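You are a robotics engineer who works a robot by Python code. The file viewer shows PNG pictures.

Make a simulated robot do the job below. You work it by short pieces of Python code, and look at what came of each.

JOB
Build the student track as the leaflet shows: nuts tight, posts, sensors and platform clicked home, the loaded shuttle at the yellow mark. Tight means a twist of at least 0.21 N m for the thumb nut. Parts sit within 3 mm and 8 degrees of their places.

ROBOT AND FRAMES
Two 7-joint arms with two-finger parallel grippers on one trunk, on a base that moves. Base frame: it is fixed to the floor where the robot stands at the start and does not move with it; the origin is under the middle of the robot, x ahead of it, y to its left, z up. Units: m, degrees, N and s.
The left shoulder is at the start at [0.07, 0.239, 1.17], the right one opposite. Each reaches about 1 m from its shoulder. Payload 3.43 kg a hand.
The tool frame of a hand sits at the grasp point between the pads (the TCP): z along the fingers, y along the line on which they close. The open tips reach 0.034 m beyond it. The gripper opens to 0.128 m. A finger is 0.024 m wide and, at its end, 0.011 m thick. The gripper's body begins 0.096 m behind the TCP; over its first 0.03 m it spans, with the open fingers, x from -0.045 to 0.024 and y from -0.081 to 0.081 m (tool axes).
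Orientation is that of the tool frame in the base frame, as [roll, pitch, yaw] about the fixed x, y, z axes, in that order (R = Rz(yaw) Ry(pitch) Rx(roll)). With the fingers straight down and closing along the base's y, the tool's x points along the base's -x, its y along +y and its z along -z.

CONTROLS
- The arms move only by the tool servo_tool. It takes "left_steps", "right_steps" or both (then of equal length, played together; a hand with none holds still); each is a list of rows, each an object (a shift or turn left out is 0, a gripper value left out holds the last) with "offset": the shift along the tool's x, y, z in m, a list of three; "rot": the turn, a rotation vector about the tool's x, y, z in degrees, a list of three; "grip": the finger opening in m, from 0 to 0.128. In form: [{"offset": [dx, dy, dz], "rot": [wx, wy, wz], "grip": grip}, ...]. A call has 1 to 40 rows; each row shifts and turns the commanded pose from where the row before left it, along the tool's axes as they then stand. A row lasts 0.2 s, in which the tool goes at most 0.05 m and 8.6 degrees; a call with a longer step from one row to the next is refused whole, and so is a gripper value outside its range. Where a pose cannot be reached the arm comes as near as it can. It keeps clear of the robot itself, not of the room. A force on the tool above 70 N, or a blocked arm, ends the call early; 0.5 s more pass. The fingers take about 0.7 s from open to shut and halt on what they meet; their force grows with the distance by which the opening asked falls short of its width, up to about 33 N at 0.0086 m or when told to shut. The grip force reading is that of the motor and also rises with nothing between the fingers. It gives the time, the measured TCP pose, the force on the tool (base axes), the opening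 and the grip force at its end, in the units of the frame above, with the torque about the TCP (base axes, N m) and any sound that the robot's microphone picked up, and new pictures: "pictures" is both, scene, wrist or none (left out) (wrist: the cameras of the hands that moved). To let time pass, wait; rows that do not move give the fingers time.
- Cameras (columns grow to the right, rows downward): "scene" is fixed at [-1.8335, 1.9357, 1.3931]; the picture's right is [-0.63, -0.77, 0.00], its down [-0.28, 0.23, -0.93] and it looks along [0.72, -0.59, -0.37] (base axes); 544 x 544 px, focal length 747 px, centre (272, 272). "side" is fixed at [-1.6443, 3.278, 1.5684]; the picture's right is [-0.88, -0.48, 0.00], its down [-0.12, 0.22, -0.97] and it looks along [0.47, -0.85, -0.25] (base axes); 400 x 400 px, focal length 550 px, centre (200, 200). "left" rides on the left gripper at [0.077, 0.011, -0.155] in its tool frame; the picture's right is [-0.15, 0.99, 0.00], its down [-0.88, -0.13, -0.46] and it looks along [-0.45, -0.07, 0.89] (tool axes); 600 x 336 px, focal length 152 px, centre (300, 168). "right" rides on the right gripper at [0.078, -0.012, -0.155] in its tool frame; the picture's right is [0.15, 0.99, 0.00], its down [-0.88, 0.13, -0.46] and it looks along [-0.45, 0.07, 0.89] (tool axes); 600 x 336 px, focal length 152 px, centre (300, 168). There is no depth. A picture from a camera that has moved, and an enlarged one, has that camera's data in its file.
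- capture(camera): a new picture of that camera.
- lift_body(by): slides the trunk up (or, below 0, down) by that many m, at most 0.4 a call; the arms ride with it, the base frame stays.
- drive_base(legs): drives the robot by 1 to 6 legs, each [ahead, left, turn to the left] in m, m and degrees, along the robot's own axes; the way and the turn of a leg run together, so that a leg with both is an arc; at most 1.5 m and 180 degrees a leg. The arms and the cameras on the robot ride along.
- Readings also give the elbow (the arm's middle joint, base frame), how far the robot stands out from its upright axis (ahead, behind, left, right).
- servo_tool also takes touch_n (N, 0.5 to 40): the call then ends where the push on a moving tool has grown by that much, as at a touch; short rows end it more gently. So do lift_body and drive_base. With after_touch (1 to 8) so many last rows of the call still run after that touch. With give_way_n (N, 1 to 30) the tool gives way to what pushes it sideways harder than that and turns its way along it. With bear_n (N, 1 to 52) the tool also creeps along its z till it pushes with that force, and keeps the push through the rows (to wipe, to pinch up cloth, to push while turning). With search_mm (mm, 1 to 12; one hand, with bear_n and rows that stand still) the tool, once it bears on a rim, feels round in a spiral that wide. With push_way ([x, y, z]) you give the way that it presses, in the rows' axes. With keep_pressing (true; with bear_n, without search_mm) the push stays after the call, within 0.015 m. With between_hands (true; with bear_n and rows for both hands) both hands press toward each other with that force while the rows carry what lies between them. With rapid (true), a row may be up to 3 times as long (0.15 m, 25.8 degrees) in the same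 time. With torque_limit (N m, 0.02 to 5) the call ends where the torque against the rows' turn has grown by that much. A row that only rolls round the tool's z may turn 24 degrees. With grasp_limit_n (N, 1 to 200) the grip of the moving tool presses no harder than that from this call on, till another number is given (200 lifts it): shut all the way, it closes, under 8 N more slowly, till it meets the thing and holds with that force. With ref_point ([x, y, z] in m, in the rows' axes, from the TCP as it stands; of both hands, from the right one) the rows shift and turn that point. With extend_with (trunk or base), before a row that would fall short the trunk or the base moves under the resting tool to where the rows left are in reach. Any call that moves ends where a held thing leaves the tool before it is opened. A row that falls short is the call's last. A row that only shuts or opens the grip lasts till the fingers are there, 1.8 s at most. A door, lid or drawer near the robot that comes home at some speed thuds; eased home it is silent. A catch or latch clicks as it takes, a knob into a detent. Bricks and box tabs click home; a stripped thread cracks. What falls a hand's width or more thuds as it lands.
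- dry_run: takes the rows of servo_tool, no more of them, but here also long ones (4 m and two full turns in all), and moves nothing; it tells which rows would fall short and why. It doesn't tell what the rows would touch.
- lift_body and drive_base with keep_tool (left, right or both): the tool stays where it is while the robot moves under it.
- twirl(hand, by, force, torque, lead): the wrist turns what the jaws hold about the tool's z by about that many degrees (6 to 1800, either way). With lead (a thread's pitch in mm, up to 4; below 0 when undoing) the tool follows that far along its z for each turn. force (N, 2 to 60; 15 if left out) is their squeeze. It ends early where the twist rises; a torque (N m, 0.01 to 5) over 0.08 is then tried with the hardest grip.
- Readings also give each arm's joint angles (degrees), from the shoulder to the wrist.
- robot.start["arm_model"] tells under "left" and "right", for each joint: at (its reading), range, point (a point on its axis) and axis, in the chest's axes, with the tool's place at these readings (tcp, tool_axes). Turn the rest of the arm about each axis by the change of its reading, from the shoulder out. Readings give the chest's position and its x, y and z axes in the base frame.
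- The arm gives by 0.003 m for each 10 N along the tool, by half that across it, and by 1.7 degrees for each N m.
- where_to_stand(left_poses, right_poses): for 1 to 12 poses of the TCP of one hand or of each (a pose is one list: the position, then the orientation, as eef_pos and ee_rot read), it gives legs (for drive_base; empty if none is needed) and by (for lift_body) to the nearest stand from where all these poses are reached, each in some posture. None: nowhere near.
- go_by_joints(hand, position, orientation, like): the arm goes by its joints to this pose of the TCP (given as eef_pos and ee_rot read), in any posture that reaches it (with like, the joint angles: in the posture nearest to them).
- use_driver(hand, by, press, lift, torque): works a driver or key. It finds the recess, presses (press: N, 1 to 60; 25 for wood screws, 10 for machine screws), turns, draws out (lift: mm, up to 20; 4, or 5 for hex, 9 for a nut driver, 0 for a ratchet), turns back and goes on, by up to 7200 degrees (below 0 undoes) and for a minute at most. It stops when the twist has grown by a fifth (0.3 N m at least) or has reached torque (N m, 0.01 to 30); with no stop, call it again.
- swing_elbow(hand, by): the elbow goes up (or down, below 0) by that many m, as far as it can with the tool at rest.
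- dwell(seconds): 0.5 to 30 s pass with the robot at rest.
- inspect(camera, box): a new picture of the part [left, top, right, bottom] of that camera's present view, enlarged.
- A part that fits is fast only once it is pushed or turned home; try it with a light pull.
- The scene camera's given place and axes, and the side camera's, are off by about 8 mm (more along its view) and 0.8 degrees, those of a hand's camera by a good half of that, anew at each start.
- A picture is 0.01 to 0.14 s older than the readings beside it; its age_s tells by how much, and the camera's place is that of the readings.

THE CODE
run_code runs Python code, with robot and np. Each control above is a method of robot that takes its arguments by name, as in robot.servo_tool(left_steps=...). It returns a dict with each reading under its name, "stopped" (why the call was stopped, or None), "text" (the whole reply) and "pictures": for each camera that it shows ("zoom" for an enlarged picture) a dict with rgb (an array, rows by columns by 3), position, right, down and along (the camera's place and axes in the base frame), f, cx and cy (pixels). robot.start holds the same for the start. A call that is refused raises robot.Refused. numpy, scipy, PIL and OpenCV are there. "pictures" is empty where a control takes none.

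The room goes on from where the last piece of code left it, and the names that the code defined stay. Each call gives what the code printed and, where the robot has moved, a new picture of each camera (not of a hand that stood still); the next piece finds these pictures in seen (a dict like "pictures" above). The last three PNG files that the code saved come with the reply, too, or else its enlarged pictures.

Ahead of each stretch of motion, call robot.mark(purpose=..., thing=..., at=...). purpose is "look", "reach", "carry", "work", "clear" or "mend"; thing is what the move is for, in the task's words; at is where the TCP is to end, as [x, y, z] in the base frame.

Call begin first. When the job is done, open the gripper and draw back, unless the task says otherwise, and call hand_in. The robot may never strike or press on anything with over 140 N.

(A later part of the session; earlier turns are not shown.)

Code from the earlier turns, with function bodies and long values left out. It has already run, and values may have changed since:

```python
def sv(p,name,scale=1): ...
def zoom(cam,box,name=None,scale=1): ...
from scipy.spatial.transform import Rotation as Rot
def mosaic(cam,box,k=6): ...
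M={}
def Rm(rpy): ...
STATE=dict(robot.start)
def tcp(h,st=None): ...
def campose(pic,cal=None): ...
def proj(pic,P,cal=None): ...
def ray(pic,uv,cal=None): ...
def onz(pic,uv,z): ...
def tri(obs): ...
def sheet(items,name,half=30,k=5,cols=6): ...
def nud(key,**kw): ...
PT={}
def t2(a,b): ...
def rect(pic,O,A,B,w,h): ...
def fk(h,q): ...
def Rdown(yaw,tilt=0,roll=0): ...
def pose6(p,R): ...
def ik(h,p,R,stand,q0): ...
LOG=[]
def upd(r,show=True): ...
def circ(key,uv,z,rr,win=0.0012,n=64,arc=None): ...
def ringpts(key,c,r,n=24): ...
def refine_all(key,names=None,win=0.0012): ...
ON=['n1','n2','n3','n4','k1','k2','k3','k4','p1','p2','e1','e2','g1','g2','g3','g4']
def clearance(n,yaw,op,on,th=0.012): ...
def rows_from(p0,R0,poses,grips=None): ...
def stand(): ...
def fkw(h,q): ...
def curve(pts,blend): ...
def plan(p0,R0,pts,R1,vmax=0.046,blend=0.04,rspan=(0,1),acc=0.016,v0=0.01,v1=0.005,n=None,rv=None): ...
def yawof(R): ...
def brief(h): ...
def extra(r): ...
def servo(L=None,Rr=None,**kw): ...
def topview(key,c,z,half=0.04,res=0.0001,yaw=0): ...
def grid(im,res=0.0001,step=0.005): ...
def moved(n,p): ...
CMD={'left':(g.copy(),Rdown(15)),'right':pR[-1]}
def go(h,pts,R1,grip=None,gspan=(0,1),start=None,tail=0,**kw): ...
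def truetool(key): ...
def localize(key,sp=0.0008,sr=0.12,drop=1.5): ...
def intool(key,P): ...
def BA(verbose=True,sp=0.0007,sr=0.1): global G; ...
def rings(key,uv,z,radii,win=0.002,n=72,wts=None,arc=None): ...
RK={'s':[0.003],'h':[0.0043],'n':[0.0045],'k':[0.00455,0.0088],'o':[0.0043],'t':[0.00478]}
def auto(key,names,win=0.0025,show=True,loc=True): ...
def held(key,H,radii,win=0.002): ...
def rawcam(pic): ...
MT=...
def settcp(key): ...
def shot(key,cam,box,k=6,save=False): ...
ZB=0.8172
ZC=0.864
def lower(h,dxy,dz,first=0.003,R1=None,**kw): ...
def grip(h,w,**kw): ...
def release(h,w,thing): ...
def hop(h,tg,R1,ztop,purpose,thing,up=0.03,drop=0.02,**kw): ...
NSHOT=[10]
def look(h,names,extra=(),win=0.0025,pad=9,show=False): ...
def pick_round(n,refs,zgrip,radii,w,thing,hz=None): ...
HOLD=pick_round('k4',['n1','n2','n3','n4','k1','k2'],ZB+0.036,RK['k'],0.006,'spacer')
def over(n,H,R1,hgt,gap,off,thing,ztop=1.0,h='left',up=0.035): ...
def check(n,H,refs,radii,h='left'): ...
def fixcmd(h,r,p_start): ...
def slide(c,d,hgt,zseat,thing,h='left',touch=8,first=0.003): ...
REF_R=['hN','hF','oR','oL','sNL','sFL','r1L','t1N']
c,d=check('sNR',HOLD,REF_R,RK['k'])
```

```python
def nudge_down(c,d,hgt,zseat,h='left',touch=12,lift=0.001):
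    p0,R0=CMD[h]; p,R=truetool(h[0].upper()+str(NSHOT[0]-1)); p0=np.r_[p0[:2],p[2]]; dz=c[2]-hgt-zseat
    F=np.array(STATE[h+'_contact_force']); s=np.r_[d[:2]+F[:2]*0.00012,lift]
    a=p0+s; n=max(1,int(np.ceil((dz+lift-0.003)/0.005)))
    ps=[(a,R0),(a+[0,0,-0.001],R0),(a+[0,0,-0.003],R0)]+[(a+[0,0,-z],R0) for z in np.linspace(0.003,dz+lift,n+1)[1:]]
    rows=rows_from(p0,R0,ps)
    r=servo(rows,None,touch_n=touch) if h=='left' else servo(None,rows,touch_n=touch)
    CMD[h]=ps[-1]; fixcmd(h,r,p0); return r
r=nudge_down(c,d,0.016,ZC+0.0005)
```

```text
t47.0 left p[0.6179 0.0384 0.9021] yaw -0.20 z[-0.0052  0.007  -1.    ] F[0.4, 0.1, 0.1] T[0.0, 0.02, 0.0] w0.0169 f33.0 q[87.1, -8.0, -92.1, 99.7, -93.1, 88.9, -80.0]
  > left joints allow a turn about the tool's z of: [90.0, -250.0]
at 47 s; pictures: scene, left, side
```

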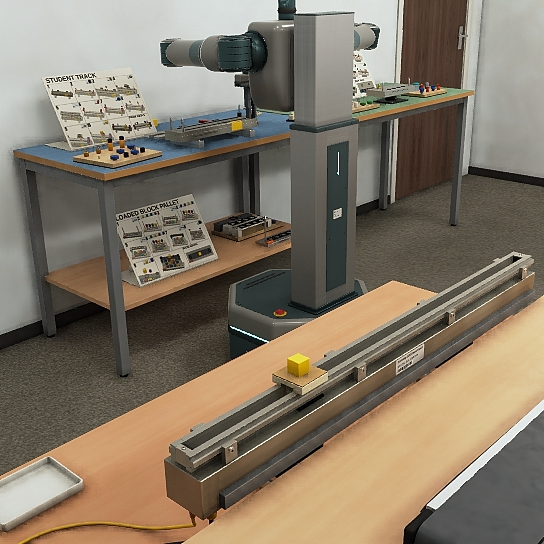

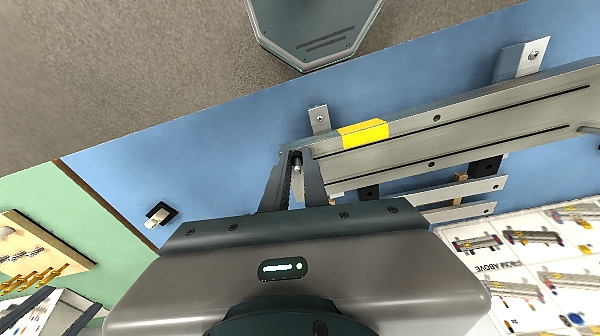

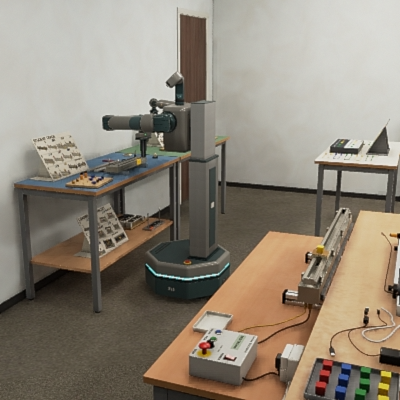

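```python
ON.remove('k3');ON.remove('k4')
print([(y,round(clearance('k1',y,0.031,ON)[0]*1000),round(clearance('k2',y,0.031,ON)[0]*1000)) for y in range(45,125,10)])
release('left',0.031,'spacer')
r=hop('left',PT['k1']+[-0.0007,-0.0013,0.034+0.007],Rdown(90),0.995,'reach','spacer',up=0.055,drop=0.03)
HOLD=pick_round('k1',['n2','n3','n4','k2'],ZB+0.036,RK['k'],0.006,'spacer')
```

```text
[(45, 1, -1), (55, 3, 1), (65, 6, 4), (75, 11, 9), (85, 15, 13), (95, 17, 16), (105, 19, 17), (115, 18, 18)]
t47.6 left p[0.6184 0.0349 0.8995] yaw -0.60 z[ 0.0033 -0.0175 -0.9998] F[2.0, -11.3, -0.3] T[-0.41, -0.07, -0.15] w0.0291 f0.0 q[86.9, -7.6, -92.0, 100.5, -93.8, 88.0, -79.8]
  > left_mean force: [1.53, -7.44, -0.06]
  > right_mean force: [-0.03, -0.18, -0.34]
  > left joints allow a turn about the tool's z of: [90.0, -250.0]
t53.2 left p[0.5191 0.683  0.875 ] yaw 89.70 z[-0.0035  0.     -1.    ] F[-0.1, 0.4, 0.4] T[0.04, 0.01, 0.04] w0.0306 f0.1 q[78.3, 85.8, -88.2, 126.8, -96.5, 82.7, -56.3]
  > left joints allow a turn about the tool's z of: [110.0, -220.0]
  rows 21 err mm [1.15 1.76 0.64] deg [ 0.   0.2 -0.3]
n2 [-0.72  0.85]; n3 [-1.1  0.7]; n4 [-1.11  1.27]; k2 [-0.8   0.91]; 
L14 n 4 res [0.4 0.3 0.5 0.6] adj [ 0.34 -0.77  0.88] [-0.03 -0.06 -0.15]
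 true-cmd [0.94 2.96 0.46] rot [-0.1   0.15 -0.18]
k1 seen at [ 0.12 -0.02  0.  ]
shift [-0.     -0.0016] 0.021618304070129546
t54.8 left p[0.52   0.6805 0.8538] yaw 89.90 z[-0.0052  0.     -1.    ] F[0.6, -0.4, -0.7] T[-0.01, 0.02, 0.04] w0.0306 f0.1 q[76.0, 85.1, -89.4, 126.4, -98.9, 80.1, -55.6]
  > left joints allow a turn about the tool's z of: [110.0, -220.0]
  rows 6 err mm [2.09 0.9  1.06] deg [ 0.   0.3 -0.1]
t55.5 left p[0.5201 0.6805 0.8537] yaw 89.90 z[-0.007  0.    -1.   ] F[-0.4, -0.7, 1.8] T[-0.01, 0.02, -0.01] w0.0169 f32.7 q[76.0, 85.0, -89.4, 126.3, -98.9, 80.1, -55.6]
  > left_mean force: [-0.16, 0.33, 0.11]
  > right_mean force: [0.12, -0.06, -0.03]
  > left joints allow a turn about the tool's z of: [110.0, -220.0]
n2 [1.  0.3]; n3 [0.77 0.23]; n4 [0.95 0.39]; k2 [0.85 0.16]; 
L15 n 4 res [0.7 0.3 0.3 0.7] adj [-0.81 -0.23  0.08] [ 0.01  0.04 -0.07]
 true-cmd [1.24 2.2  0.6 ] rot [-0.13  0.36 -0.1 ]
HOLD [-0.0008  0.0001  0.02  ] moved [0.16 0.08 0.  ]
at 56 s; pictures: scene, left, side, fit.png
```

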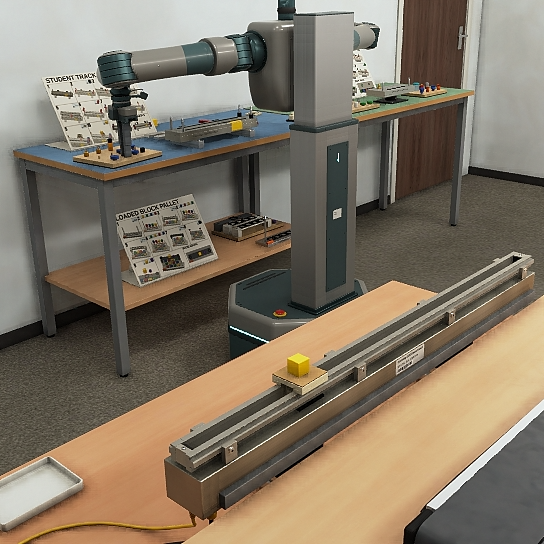

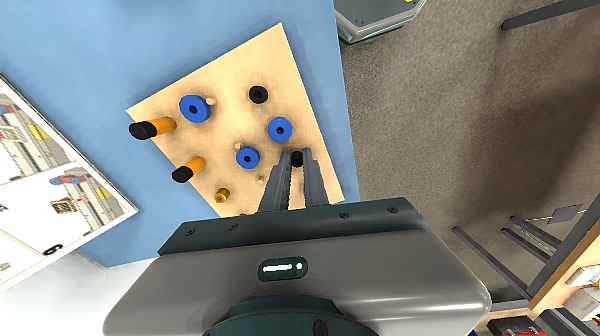

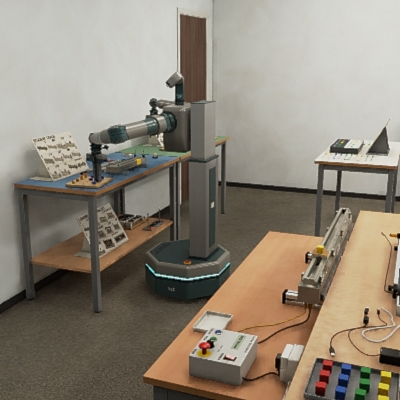

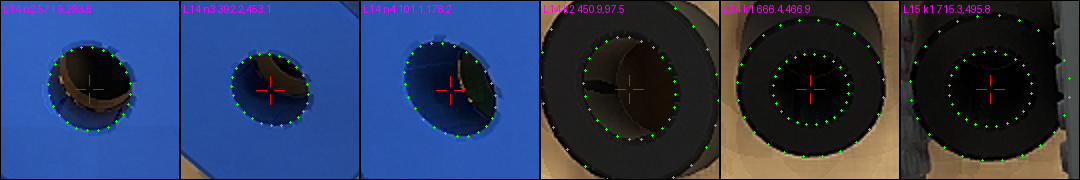

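```python
over('sFL',HOLD,Rdown(90),0.016,0.005,(0.001,0.0017),'spacer',ztop=0.99)
REF_L=['sNL','oL','r1L','r2L','hN','hF']
c,d=check('sFL',HOLD,REF_L,RK['k'])
Cc=np.mean([PT[n] for n in['sFL','sNL','sFR','sNR']],0); U=(PT['sFR']+PT['sNR']-PT['sFL']-PT['sNL']);U[2]=0;U/=np.linalg.norm(U); V=np.array([-U[1],U[0],0]); YT=np.degrees(np.arctan2(V[1],V[0])); print(Cc,YT)
a=grid(topview('L6',Cc+0.12*U,ZC,half=0.09,res=0.00012,yaw=YT),res=0.00012,step=0.01); sv(a[330:1170],'t1.png')
```

```text
t58.9 left p[0.638  0.4135 0.9557] yaw 89.90 z[-0.007  0.    -1.   ] F[0.5, 0.5, -0.6] T[0.01, -0.01, 0.01] w0.0169 f33.1 q[89.9, 43.9, -86.4, 124.9, -88.0, 93.0, -16.5]
  > left joints allow a turn about the tool's z of: [150.0, -190.0]
  rows 12 err mm [2.22 0.6  1.31] deg [ 0.   0.4 -0.1]
sNL [-0.4  0.3]; oL [-0.6   0.66]; r1L [-0.64  0.19]; r2L [-0.64  0.32]; 
L16 n 4 res [0.2 0.8 0.5 0.1] adj [ 0.69 -0.42  0.5 ] [-0.02  0.04  0.03]
 true-cmd [1.75 1.23 0.68] rot [-0.05  0.32 -0.09]
in tool [-0.0007 -0.0001  0.02  ] to target mm [ -0.83   0.67 -21.68]
[0.6276 0.2276 0.9135] 7.6440585916166714
at 59 s; pictures: scene, left, side, fit.png, t1.png
```

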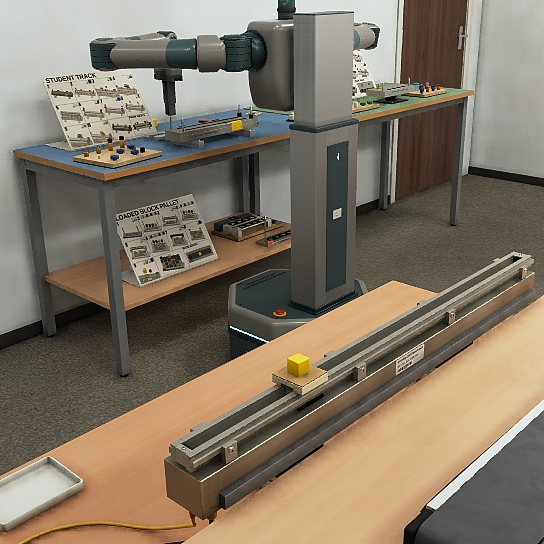

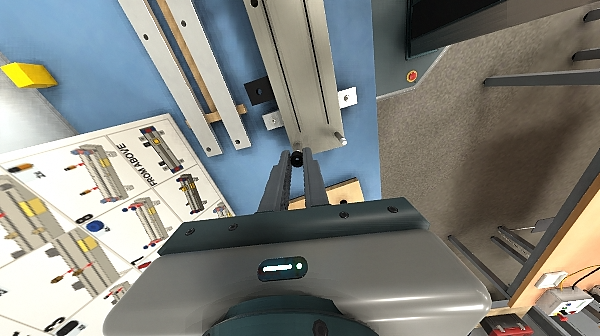

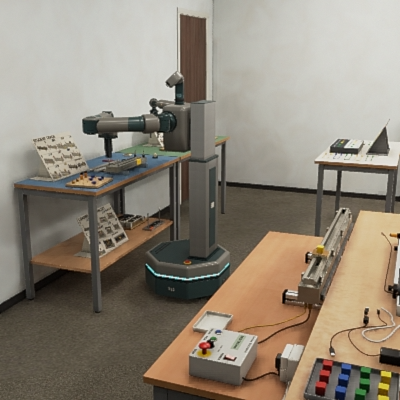

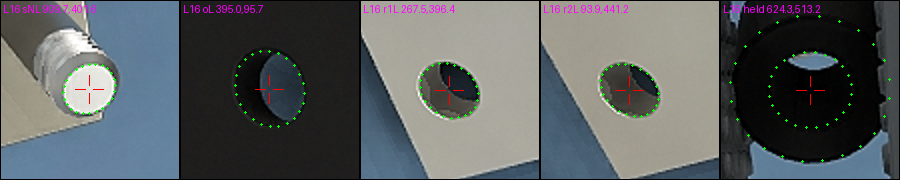

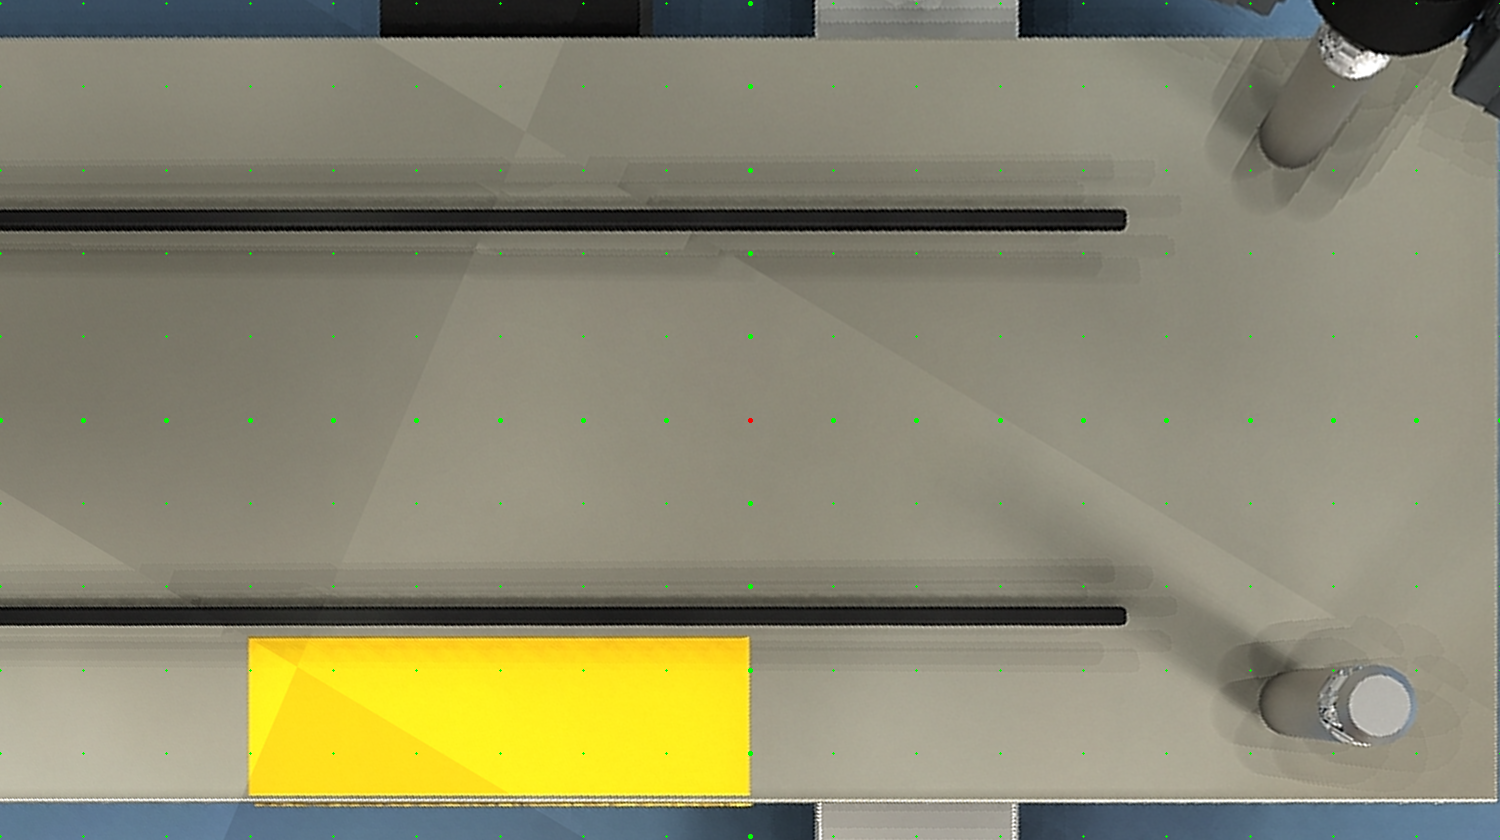

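```python
shot('Lcube1','left',[0,50,70,100]); M['Lcube1']['adj']=M['L16']['adj']; sv(M['Lcube1'],'t1.png',2)
r=slide(c,d,0.016,ZC+0.0005,'spacer')
```

```text
t60.7 left p[0.6358 0.4151 0.939 ] yaw 89.90 z[-0.007  0.    -1.   ] F[0.2, 0.5, 0.7] T[-0.02, -0.01, 0.03] w0.0169 f32.7 q[88.2, 44.1, -87.0, 125.1, -90.0, 92.2, -16.7]
  > left joints allow a turn about the tool's z of: [150.0, -190.0]
  > stopped in row 6 (left hand): the force on the tool changed by as much as was asked; the commanded pose now lies on the row's line, as far along as the tool got
  STOPPED stopped in row 6 (left hand): the force on the tool changed by as much as was asked; the commanded pose now lies on the row's line, as far along as the tool got
  rows 13 err mm [ 0.85  1.53 39.2 ] deg [ 0.   0.4 -0.1]
at 61 s; pictures: scene, left, side, t1.png
```

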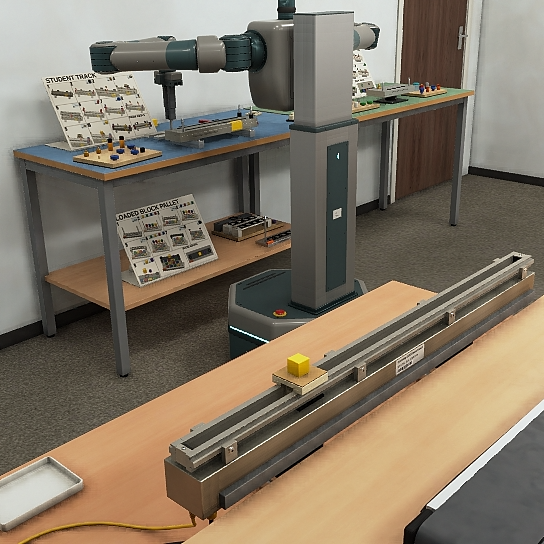

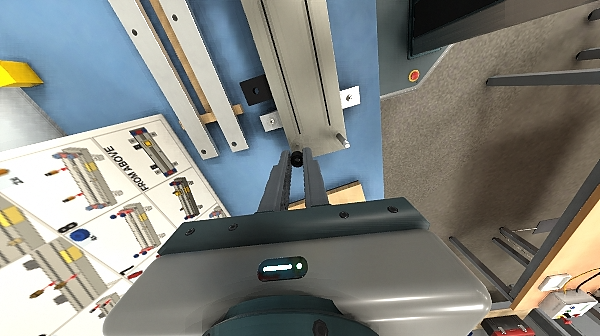

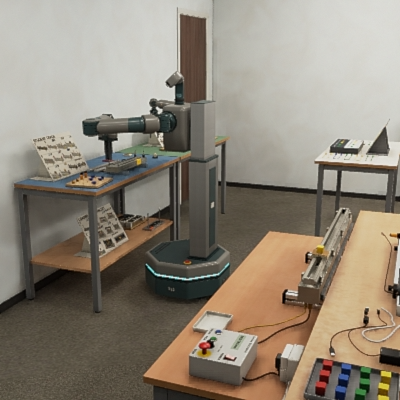

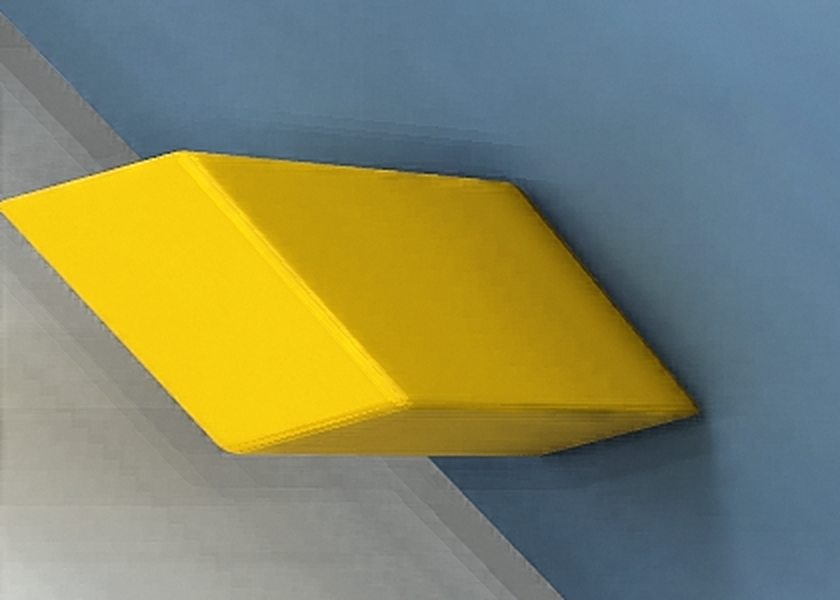

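```python
c,d=check('sFL',HOLD,REF_L,RK['k'])
if np.linalg.norm(d[:2])<0.0016: r=nudge_down(c,d,0.016,ZC+0.0005)
```

```text
sNL [ 0.18 -0.83]; oL [ 0.33 -0.7 ]; r1L [ 0.34 -0.79]; r2L [ 0.42 -0.65]; 
L17 n 4 res [0.1 0.2 0.2 0. ] adj [ 0.02  0.55 -0.01] [ 0.05  0.07 -0.03]
 true-cmd [2.13 1.56 0.1 ] rot [ 0.07  0.43 -0.08]
in tool [-0.0007 -0.0001  0.02  ] to target mm [-0.28 -0.38 -5.72]
t62.3 left p[0.6357 0.4152 0.9389] yaw 89.90 z[-0.0035  0.     -1.    ] F[-0.4, 0.4, 2.2] T[-0.02, 0.0, -0.01] w0.0169 f33.3 q[88.0, 44.2, -86.8, 125.2, -90.2, 92.2, -16.6]
  > left joints allow a turn about the tool's z of: [150.0, -190.0]
  > stopped in row 5 (left hand): the force on the tool changed by as much as was asked; the commanded pose now lies on the row's line, as far along as the tool got
  STOPPED stopped in row 5 (left hand): the force on the tool changed by as much as was asked; the commanded pose now lies on the row's line, as far along as the tool got
at 62 s; pictures: scene, side, fit.png
```

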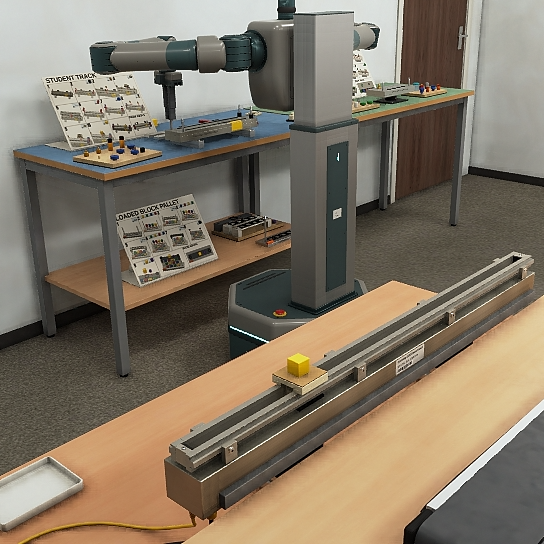

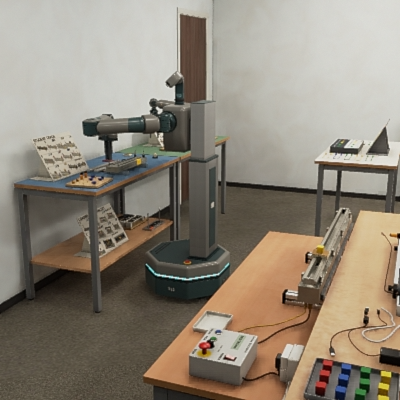

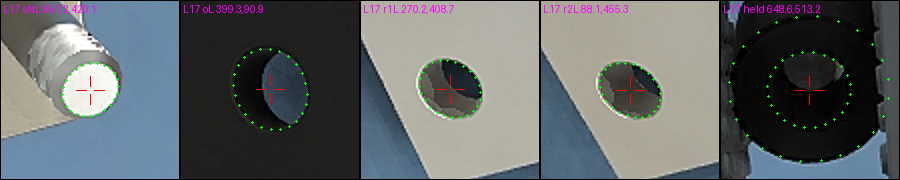

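```python
r=servo([{},{}],bear_n=8,search_mm=2)
```

```text
t68.5 left p[0.6378 0.4145 0.9007] yaw 89.90 z[-0.0105  0.0018 -0.9999] F[0.3, -0.7, 2.2] T[0.01, 0.01, 0.02] w0.0169 f32.5 q[84.1, 43.9, -88.5, 124.5, -94.6, 90.4, -17.1]
  > left_mean force: [0.11, 0.02, 3.82]
  > right_mean force: [-0.08, 0.12, 0.08]
  > left joints allow a turn about the tool's z of: [150.0, -190.0]
  > the left tool went since the first touch: [0.0008, -0.0009, -0.0382]
  > stopped in row 2 (left hand): it sank and bears again, or is held from two sides; the commanded pose is now the measured one
  STOPPED stopped in row 2 (left hand): it sank and bears again, or is held from two sides; the commanded pose is now the measured one
at 68 s; pictures: scene, left, side
```

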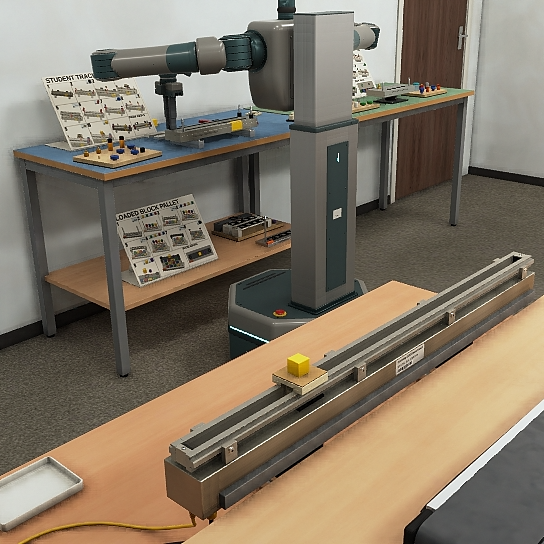

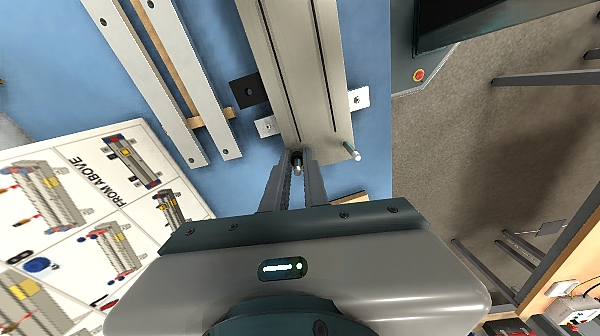

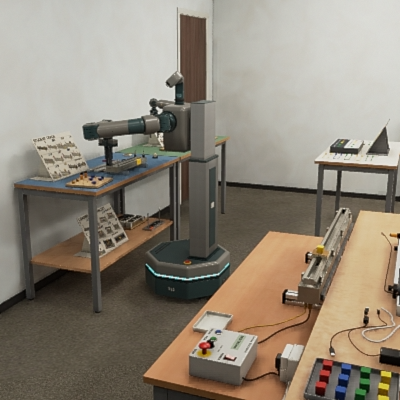

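```python
def resync(h,refs):
    key,it=look(h,refs); CMD[h]=truetool(key); return key
key=resync('left',REF_L); p,R=truetool(key); print('spacer top',p+R@HOLD)
ON.remove('k1')
release('left',0.031,'spacer')
r=hop('left',PT['k2']+[-0.001,-0.0017,0.034+0.007],Rdown(100),0.985,'reach','spacer',up=0.055,drop=0.04)
HOLD=pick_round('k2',['n2','n3','n4','n1','sNL'],ZB+0.036,RK['k'],0.006,'spacer')
```

```text
sNL [ 0.51 -0.76]; oL [ 0.05 -0.41]; r1L [-0.05 -1.03]; r2L [-0.1  -0.93]; 
L18 n 4 res [0.1 0.6 0.6 0.1] adj [0.04 0.17 0.68] [0.08 0.07 0.06]
 true-cmd [  2.85   1.22 -38.24] rot [ 0.07  0.66 -0.07]
spacer top [0.6372 0.4153 0.8807]
t69.0 left p[0.6377 0.4137 0.8999] yaw 89.90 z[-0.0122  0.0035 -0.9999] F[0.3, 0.5, -0.4] T[0.02, 0.03, 0.02] w0.0307 f0.0 q[84.0, 43.8, -88.5, 124.4, -94.7, 90.4, -17.0]
  > left_mean force: [-0.13, 0.49, 1.31]
  > right_mean force: [0.22, -0.23, -0.19]
  > left joints allow a turn about the tool's z of: [150.0, -190.0]
t72.5 left p[0.5486 0.5943 0.8738] yaw 100.10 z[ 0.0081 -0.0056 -1.    ] F[-0.2, -0.7, -0.4] T[0.01, 0.01, 0.0] w0.0307 f0.1 q[80.4, 74.6, -90.0, 131.8, -98.4, 84.3, -29.8]
  > left joints allow a turn about the tool's z of: [140.0, -200.0]
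  rows 11 err mm [ 0.57 -1.99 -0.54] deg [-0.32 -0.46  0.1 ]
n2 [-0.9 -1.1]; n3 [-0.92  2.66]; n4 [-0.9 -0.8]; n1 [-0.8   2.48]; 
drop [('n2', 4.7), ('n3', 7.0)]
L19 n 2 res [0.2 0.3] adj [ 0.52  1.12 -1.6 ] [-0.13 -0.43  0.45]
 true-cmd [ 0.79 -0.35 -2.45] rot [-0.36 -0.74  0.66]
k2 seen at [ 0.74 -1.23  0.  ]
shift [0.0006 0.001 ] 0.018694084070905226
t73.9 left p[0.548  0.5962 0.8566] yaw 100.10 z[ 0.0081 -0.0056 -1.    ] F[1.1, 0.6, 0.5] T[0.0, 0.01, 0.04] w0.0307 f0.0 q[78.3, 74.3, -90.9, 131.1, -100.7, 82.5, -29.9]
  > left joints allow a turn about the tool's z of: [140.0, -200.0]
  rows 5 err mm [-0.63 -1.08  0.95] deg [-0.32 -0.46  0.1 ]
t74.4 left p[0.5482 0.5967 0.8569] yaw 100.10 z[ 0.0061 -0.0042 -1.    ] F[0.1, 0.3, -0.8] T[0.0, 0.02, -0.03] w0.0166 f32.9 q[78.3, 74.3, -90.9, 131.0, -100.6, 82.5, -30.0]
  > left_mean force: [0.17, 0.01, -0.05]
  > right_mean force: [-0.34, 0.28, 0.17]
  > left joints allow a turn about the tool's z of: [140.0, -200.0]
n2 [ 1.06 -2.88]; n3 [0.78 0.  ]; n4 [-0.13  1.02]; n1 [-2.5  -1.81]; 
drop [('n2', 8.0), ('n3', 6.2), ('n1', 3.4)]
L20 n 1 res [0.] adj [ 0.17 -0.71 -0.18] [-0.05 -0.01 -0.02]
 true-cmd [0.43 0.01 0.25] rot [-0.23 -0.26  0.13]
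HOLD [-0.0006  0.0001  0.0226] moved [-0.79  0.98  0.  ]
at 74 s; pictures: scene, left, side, fit.png
```

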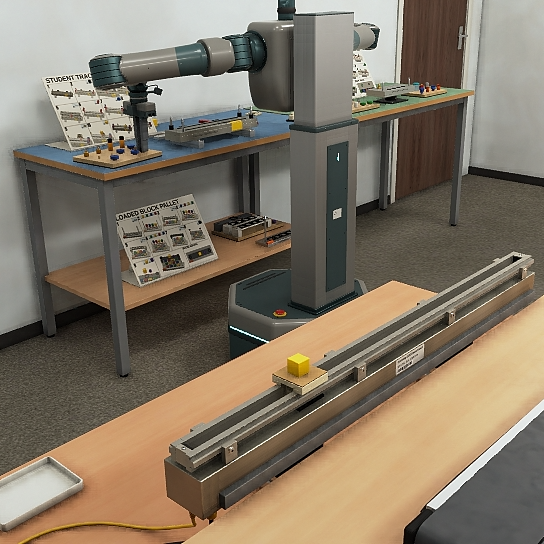

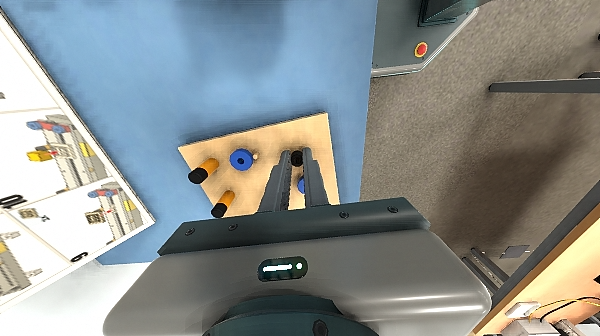

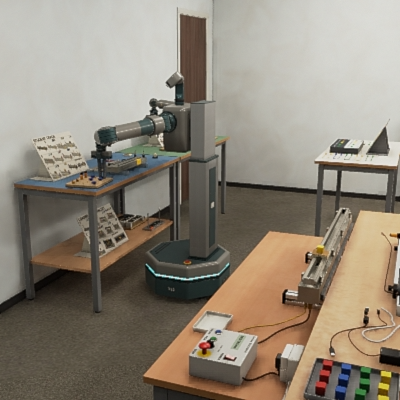

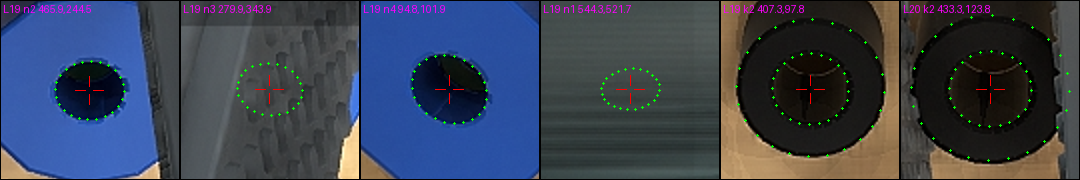

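```python
def hidden(pic,P,w,rad=0.005,extra=()):
    c,Rc=rawcam(pic); t,Rt=MT[pic['cam']]; R=Rc@Rt.T; p=c-R@t; cc,_=campose({a:b for a,b in pic.items() if a!='adj'})
    o=R.T@(cc-p); boxes=[([-0.045,-0.086,-0.14],[0.025,0.086,-0.095])]+list(extra)
    for s in(-1,1):
        for z0,z1,th in[(-0.008,0.035,0.012),(-0.1,-0.008,0.019)]:
            y=sorted([s*(w/2-0.0005),s*(w/2+th)]); boxes.append(([-0.0125,y[0],z0],[0.0125,y[1],z1]))
    for off in [(0,0),(rad,0),(-rad,0),(0,rad),(0,-rad)]:
        d=R.T@(np.array(P)+[off[0],off[1],0]-p)-o
        for lo,hi in boxes:
            t0=(np.array(lo)-o)/d;t1=(np.array(hi)-o)/d; a=np.minimum(t0,t1).max();b=np.maximum(t0,t1).min()
            if a<b and a<1 and b>0: return True
    return False
def look(h,names,extra=(),win=0.0025,pad=9,show=False,boxes=()):
    key=h[0].upper()+str(NSHOT[0]); NSHOT[0]+=1
    b=dict(robot.capture(camera=h)['pictures'][h]); b['cam']=h; w=STATE[h+'_grip_width']; cp,cR=campose(b)
    names=[n for n in names if (PT[n]-cp)@cR[:,2]>0 and not hidden(b,PT[n],w,extra=boxes)]
    uv=proj(b,np.array([PT[n] for n in names]+[np.array(e) for e in extra]).reshape(-1,3))
    ok=(uv[:,0]>5)&(uv[:,0]<595)&(uv[:,1]>5)&(uv[:,1]<331); u=np.vstack([uv[ok],[[296,155]]])
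    box=[max(0,int(u[:,0].min())-pad-6),max(0,int(u[:,1].min())-pad-6),min(600,int(u[:,0].max())+pad+6),min(336,int(u[:,1].max())+pad+6)]
    shot(key,h,box); nn=[n for n,o in zip(names,ok) if o]; it=auto(key,nn,win=win,show=show,loc=len(nn)>0)
    p,R=truetool(key); print(' true-cmd',np.round((p-CMD[h][0])*1000,2),'rot',np.round(np.degrees(Rot.from_matrix(R@CMD[h][1].T).as_rotvec()),2))
    return key,it
CMD['left']=truetool('L20'); ON.remove('k2')
over('sNL',HOLD,Rdown(100),0.016,0.005,(0.0003,0.0),'spacer',ztop=0.99)
c,d=check('sNL',HOLD,['oL','r1L','r2L','hN','hF','sFL'],RK['k'])
```

```text
t77.7 left p[0.5691 0.4054 0.9567] yaw 99.90 z[-0.0009  0.0052 -1.    ] F[-0.5, 0.3, 0.1] T[0.0, 0.0, 0.03] w0.0166 f32.9 q[89.7, 45.6, -85.4, 137.3, -87.2, 93.4, 4.2]
  > left joints allow a turn about the tool's z of: [170.0, -170.0]
  rows 10 err mm [-0.06 -0.47 -0.34] deg [ 0.3   0.05 -0.1 ]
oL [0.17 0.63]; r1L [0.15 0.66]; r2L [0.36 0.93]; sFL [-0.09  0.85]; 
L21 n 4 res [0.2 0.4 0.1 0.2] adj [ 0.27 -0.66 -0.5 ] [ 0.03  0.03 -0.05]
 true-cmd [-0.39 -0.05 -0.35] rot [ 0.28  0.03 -0.  ]
in tool [-0.0005  0.      0.0226] to target mm [  0.64  -0.01 -20.65]
at 78 s; pictures: scene, left, side, fit.png
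```

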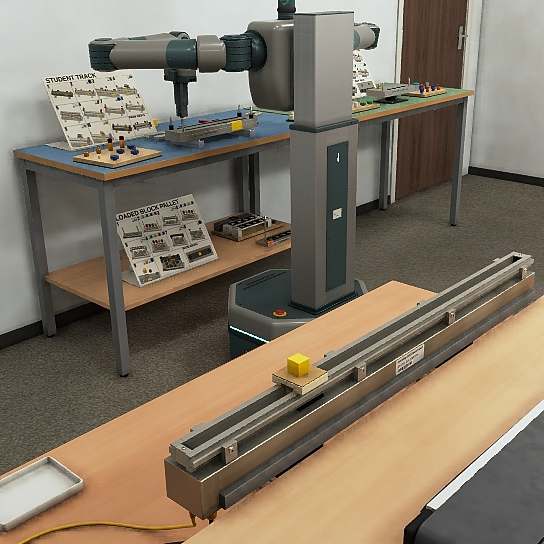

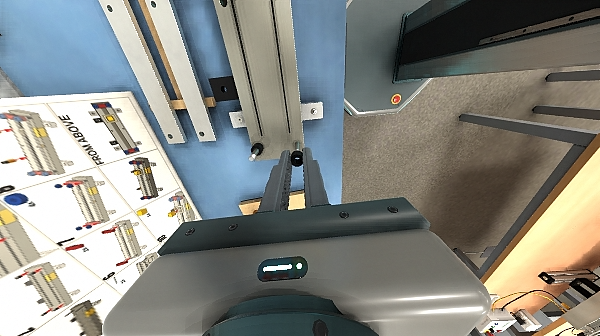

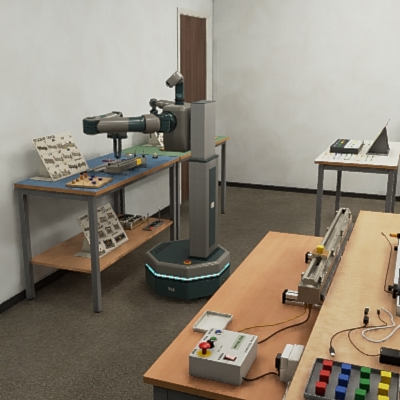

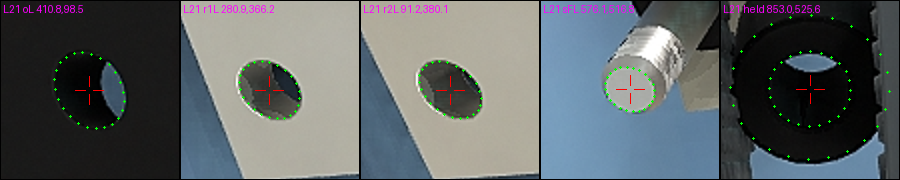

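```python
r=slide(c,d,0.016,ZC+0.0005,'spacer')
if r['stopped'] and 0.936<STATE['left_eef_pos'][2]<0.946:
    r=servo([{},{}],bear_n=8,search_mm=2)
key=resync('left',['oL','r1L','r2L','hN','hF','sFL']); p,R=truetool(key); print('spacer top',p+R@HOLD)
sv(np.zeros((8,8,3),np.uint8),'fit.png')
```

```text
t79.3 left p[0.5697 0.406  0.9417] yaw 99.90 z[-0.0026  0.0049 -1.    ] F[-0.9, 0.4, -0.7] T[-0.01, -0.01, 0.01] w0.0166 f32.9 q[87.8, 45.6, -86.1, 137.1, -89.5, 92.9, 4.0]
  > left joints allow a turn about the tool's z of: [170.0, -160.0]
  > stopped in row 6 (left hand): the force on the tool changed by as much as was asked; the commanded pose now lies on the row's line, as far along as the tool got
  STOPPED stopped in row 6 (left hand): the force on the tool changed by as much as was asked; the commanded pose now lies on the row's line, as far along as the tool got
  rows 12 err mm [-0.1   0.15 38.3 ] deg [ 0.28  0.15 -0.1 ]
t86.3 left p[0.5694 0.4044 0.9031] yaw 100.00 z[ 0.0002  0.0089 -1.    ] F[-0.8, 0.2, 1.5] T[0.01, -0.03, -0.05] w0.0166 f32.8 q[83.2, 45.5, -88.2, 136.8, -95.6, 91.7, 3.6]
  > left_mean force: [-0.34, 0.3, 3.95]
  > right_mean force: [0.01, 0.04, 0.02]
  > left joints allow a turn about the tool's z of: [170.0, -170.0]
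  > the left tool went since the first touch: [0.0002, -0.0008, -0.0382]
  > stopped in row 2 (left hand): it sank and bears again, or is held from two sides; the commanded pose is now the measured one
  STOPPED stopped in row 2 (left hand): it sank and bears again, or is held from two sides; the commanded pose is now the measured one
oL [ 0.82 -0.2 ]; r1L [ 0.51 -0.23]; r2L [ 0.48 -0.01]; sFL [ 0.72 -0.13]; 
L22 n 4 res [0.1 0.3 0.2 0.1] adj [-0.97  0.15 -0.27] [ 0.06 -0.06 -0.08]
 true-cmd [  0.09  -0.48 -39.  ] rot [ 0.41  0.1  -0.1 ]
spacer top [0.5697 0.4061 0.8802]
at 86 s; pictures: scene, left, side, fit.png
```

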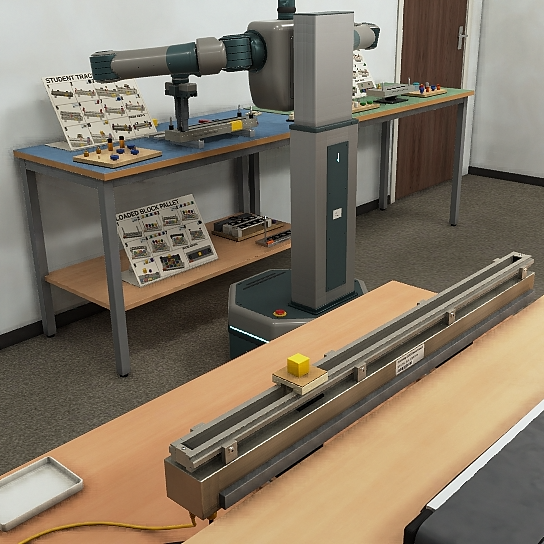

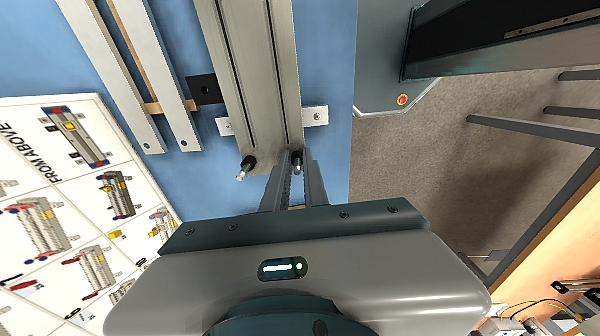

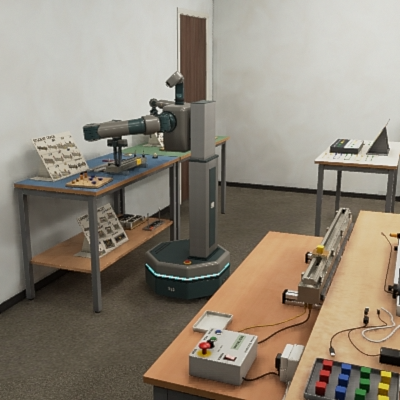

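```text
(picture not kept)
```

```python
for k,n in [('L4','p1'),('L4','p2'),('L10','p2')]:
    try: print(k,n,circ(k,proj(M[k],np.r_[PT[n][:2],ZB+0.016]),ZB+0.016,(0.008,0.0095),win=0.001)[1:3],PT[n])
    except Exception as e: print(e)
release('left',0.031,'spacer')
r=hop('left',PT['p2']+[0,0,0.034+0.004],Rdown(15),0.99,'reach','post',up=0.055,drop=0.04)
key,it=look('left',['n1','n2','n3','n4'],[PT['p2'],PT['p1']])
P=np.r_[PT['p2'][:2],ZB+0.016]; uv,c,pts=rings(key,proj(M[key],P),P[2],[0.0089]); print(c-P)
sheet([(key,uv,'p2',np.vstack([pts,[proj(M[key],PT['p2'])],ringpts(key,np.r_[c[:2],ZB],0.009)]))],'fit.png',half=70,k=4)
```

```text
L4 p1 (array([0.6281, 0.781 , 0.8332]), np.float64(0.008635319272656376)) [0.6282 0.7819 0.8412]
L4 p2 (array([0.6423, 0.7252, 0.8332]), np.float64(0.008696506949093756)) [0.6427 0.7257 0.8412]
L10 p2 (array([0.6427, 0.7257, 0.8332]), np.float64(0.00788477212620494)) [0.6427 0.7257 0.8412]
t86.7 left p[0.5706 0.4051 0.9033] yaw 100.00 z[-0.0015  0.0086 -1.    ] F[0.0, -0.3, -0.4] T[0.0, -0.02, -0.01] w0.0313 f0.0 q[83.1, 45.4, -88.3, 136.7, -95.7, 91.7, 3.5]
  > left_mean force: [-0.52, 0.11, 0.9]
  > right_mean force: [0.05, -0.23, 0.38]
  > left joints allow a turn about the tool's z of: [170.0, -170.0]
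t91.0 left p[0.6439 0.7267 0.879 ] yaw 15.00 z[-0.0008 -0.0038 -1.    ] F[0.0, -0.1, -0.3] T[0.0, 0.01, 0.01] w0.0313 f0.0 q[78.9, 72.6, -84.5, 103.3, -94.3, 85.6, -141.8]
  > left joints allow a turn about the tool's z of: [30.0, -310.0]
  rows 17 err mm [ 1.24  1.   -0.2 ] deg [-0.22  0.04  0.  ]
n1 [-0.24 -1.48]; n2 [ 0.03 -1.3 ]; n3 [-0.03 -1.26]; n4 [ 0.01 -0.85]; 
L23 n 4 res [0.1 0.1 0.5 0.3] adj [-0.05  1.4   0.19] [-0.03 -0.07 -0.17]
 true-cmd [ 0.31  1.28 -0.55] rot [-0.27  0.01 -0.02]
[-0.0003  0.      0.    ]
at 91 s; pictures: scene, left, side, fit.png
```

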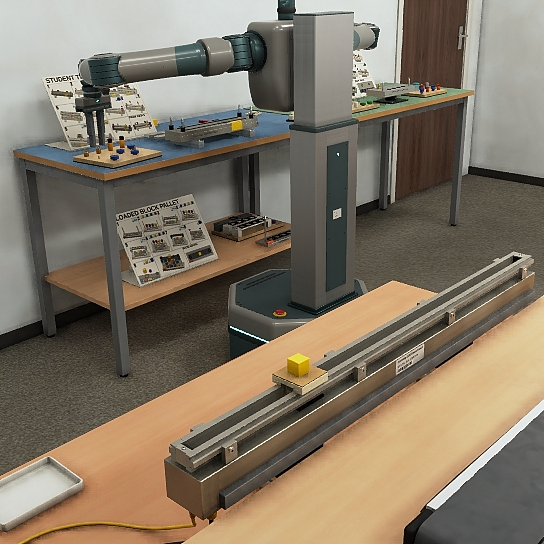

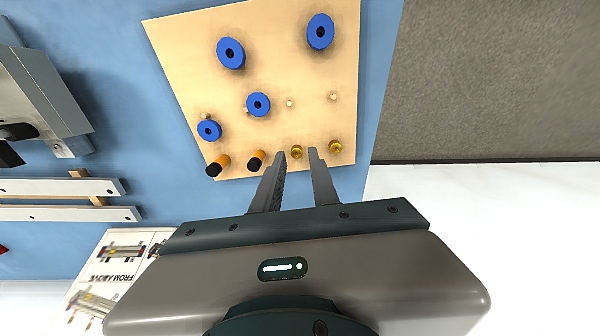

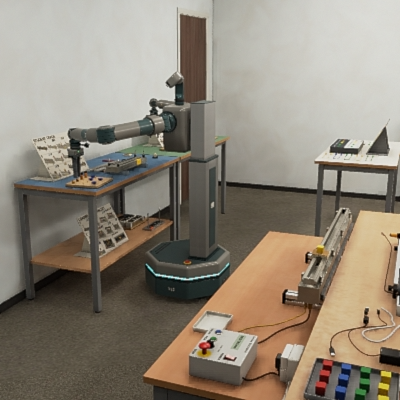

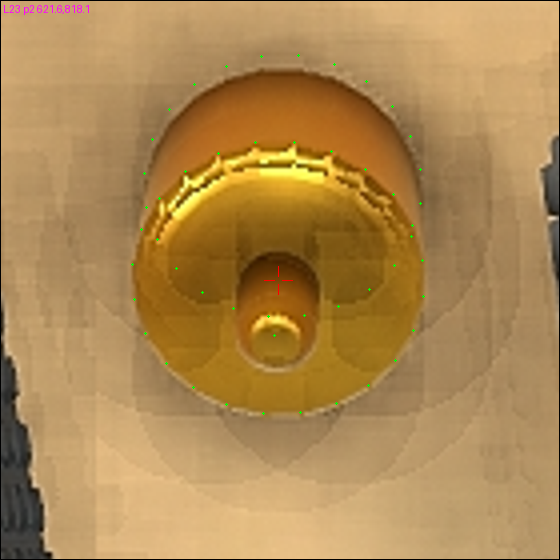

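```python
def grab(key,P,radii,zgrip,w,thing,refs,h='left',bias=(0,0)):
    uv,c,pts=rings(key,proj(M[key],P),P[2],radii); 
    p,R=truetool(key); tip=p+R@[0,0,0.026]; d=c-tip; dz=p[2]-zgrip; print('seen',np.round((c-P)*1000,2),'shift',d[:2],dz)
    robot.mark(purpose='reach',thing=thing,at=[float(x) for x in CMD[h][0]+[d[0],d[1],-dz]])
    r=lower(h,d,dz,touch_n=6); fixcmd(h,r,None)
    if r['stopped']: return None
    grip(h,w)
    key2,it2=look(h,refs,[P])
    uv2,c2,pts2=rings(key2,proj(M[key2],c),c[2],radii,0.0025); H=intool(key2,c2); print('HOLD',H,'moved',np.round((c2-c)*1000,2))
    sheet([(key,uv,thing,pts),(key2,uv2,thing,pts2)],'fit.png',half=60,k=3,cols=9)
    return H
NUTS=['n1','n2','n3','n4']
HOLD=grab(key,np.r_[PT['p2'][:2],ZB+0.0155],[0.0089],ZB+0.038,0.0,'post',NUTS)
```

```text
seen [-0.1   0.04  0.  ] shift [-0.0004 -0.0011] 0.023448475477024888
t92.6 left p[0.6415 0.7241 0.8547] yaw 15.00 z[-0.0008 -0.0038 -1.    ] F[0.8, -0.4, -0.7] T[-0.01, 0.02, 0.0] w0.0313 f0.1 q[76.5, 72.2, -85.2, 103.0, -95.7, 82.9, -141.6]
  > left joints allow a turn about the tool's z of: [30.0, -310.0]
  rows 6 err mm [-0.75 -0.47 -1.05] deg [-0.22  0.04  0.  ]
t93.1 left p[0.6411 0.7241 0.8547] yaw 15.00 z[-0.0008 -0.0038 -1.    ] F[-0.7, -0.4, 0.5] T[0.02, -0.01, 0.02] w0.0168 f33.4 q[76.5, 72.2, -85.2, 103.0, -95.7, 83.0, -141.6]
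  > left_mean force: [-0.34, -0.11, 0.0]
  > right_mean force: [-0.02, -0.27, -0.01]
  > left joints allow a turn about the tool's z of: [30.0, -310.0]
n1 [ 0.78 -0.19]; n2 [ 1.08 -0.22]; n3 [ 1.09 -0.13]; n4 [1.2 0.1]; 
L24 n 4 res [0.1 0.1 0.4 0.3] adj [-1.02  0.3  -0.23] [-0.07 -0.03 -0.14]
 true-cmd [-0.25  0.29 -1.31] rot [-0.27  0.08 -0.02]
HOLD [-0.0008 -0.      0.0217] moved [ 0.2  -0.81  0.  ]
at 93 s; pictures: scene, left, side, fit.png
```

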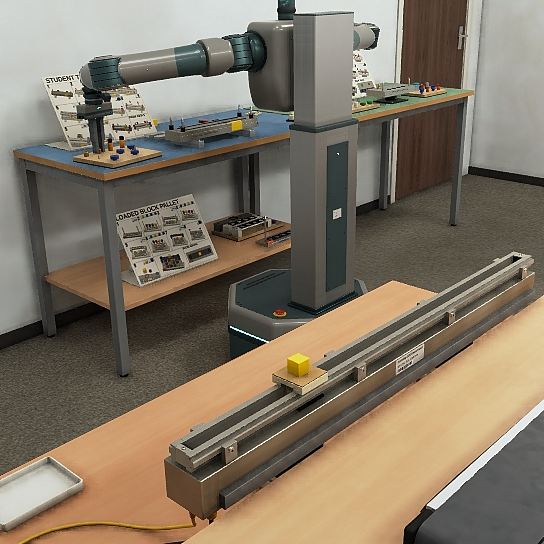

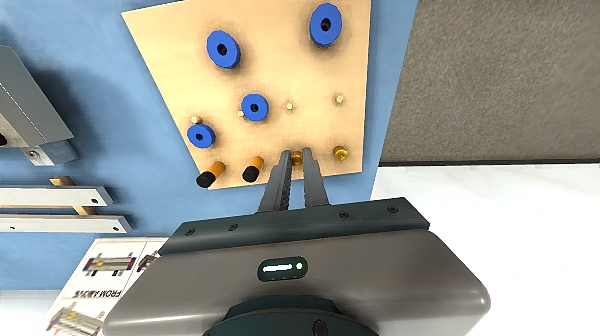

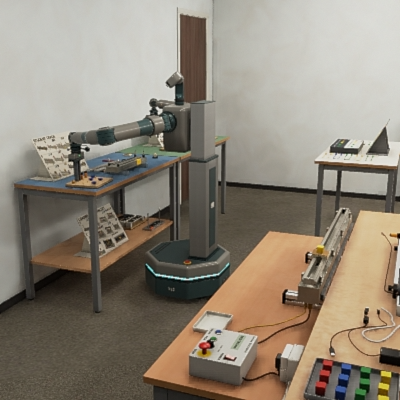

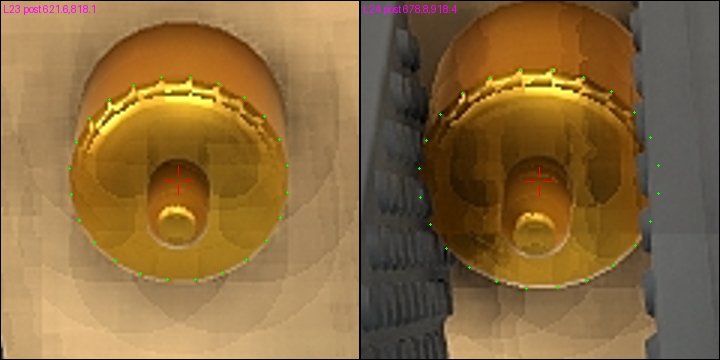

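```python
over('hF',HOLD,Rdown(YT),0.0155,0.020,(0.0,0.0003),'post',ztop=1.0)
REF_M=['hN','sNL','sFL','sNR','sFR','oL','oR','r1L','r1R']
c,d=check('hF',HOLD,REF_M,[0.0089])
shot('sc9','scene',[195,100,245,145])
pts=[c+[0,0,-z] for z in np.arange(0,0.04,0.005)]+[PT['hF']]
sheet([('sc9',proj(M['sc9'],c+[0,0,-0.02]),'',proj(M['sc9'],np.array(pts)))],'t1.png',half=60,k=6)
```

```text
t97.7 left p[0.6616 0.2307 0.9204] yaw 7.70 z[-0.  0. -1.] F[-0.2, -0.7, -0.9] T[0.04, 0.02, -0.02] w0.0163 f33.2 q[85.9, 18.0, -86.8, 114.2, -93.0, 93.3, -83.7]
  > left joints allow a turn about the tool's z of: [80.0, -260.0]
  rows 17 err mm [ 1.14 -1.12 -0.84] deg [0.   0.   0.06]
hN [0.78 0.04]; sNL [0.3  1.22]; sFL [0.68 1.5 ]; sNR [ 0.93 -1.29]; sFR [ 1.48 -1.16]; oL [0.98 0.84]; oR [ 1.46 -0.38]; r1L [1.19 1.  ]; r1R [ 1.89 -0.69]; 
L25 n 9 res [0.8 0.2 0.6 0.3 0.2 0.5 0.5 0.3 0.2] adj [-0.33 -0.21 -1.16] [ 0.02  0.05 -0.05]
 true-cmd [ 0.38  0.2  -0.93] rot [0.02 0.02 0.2 ]
in tool [-0.0005 -0.      0.0217] to target mm [ -0.07   0.09 -34.57]
at 98 s; pictures: scene, left, side, fit.png, t1.png
```

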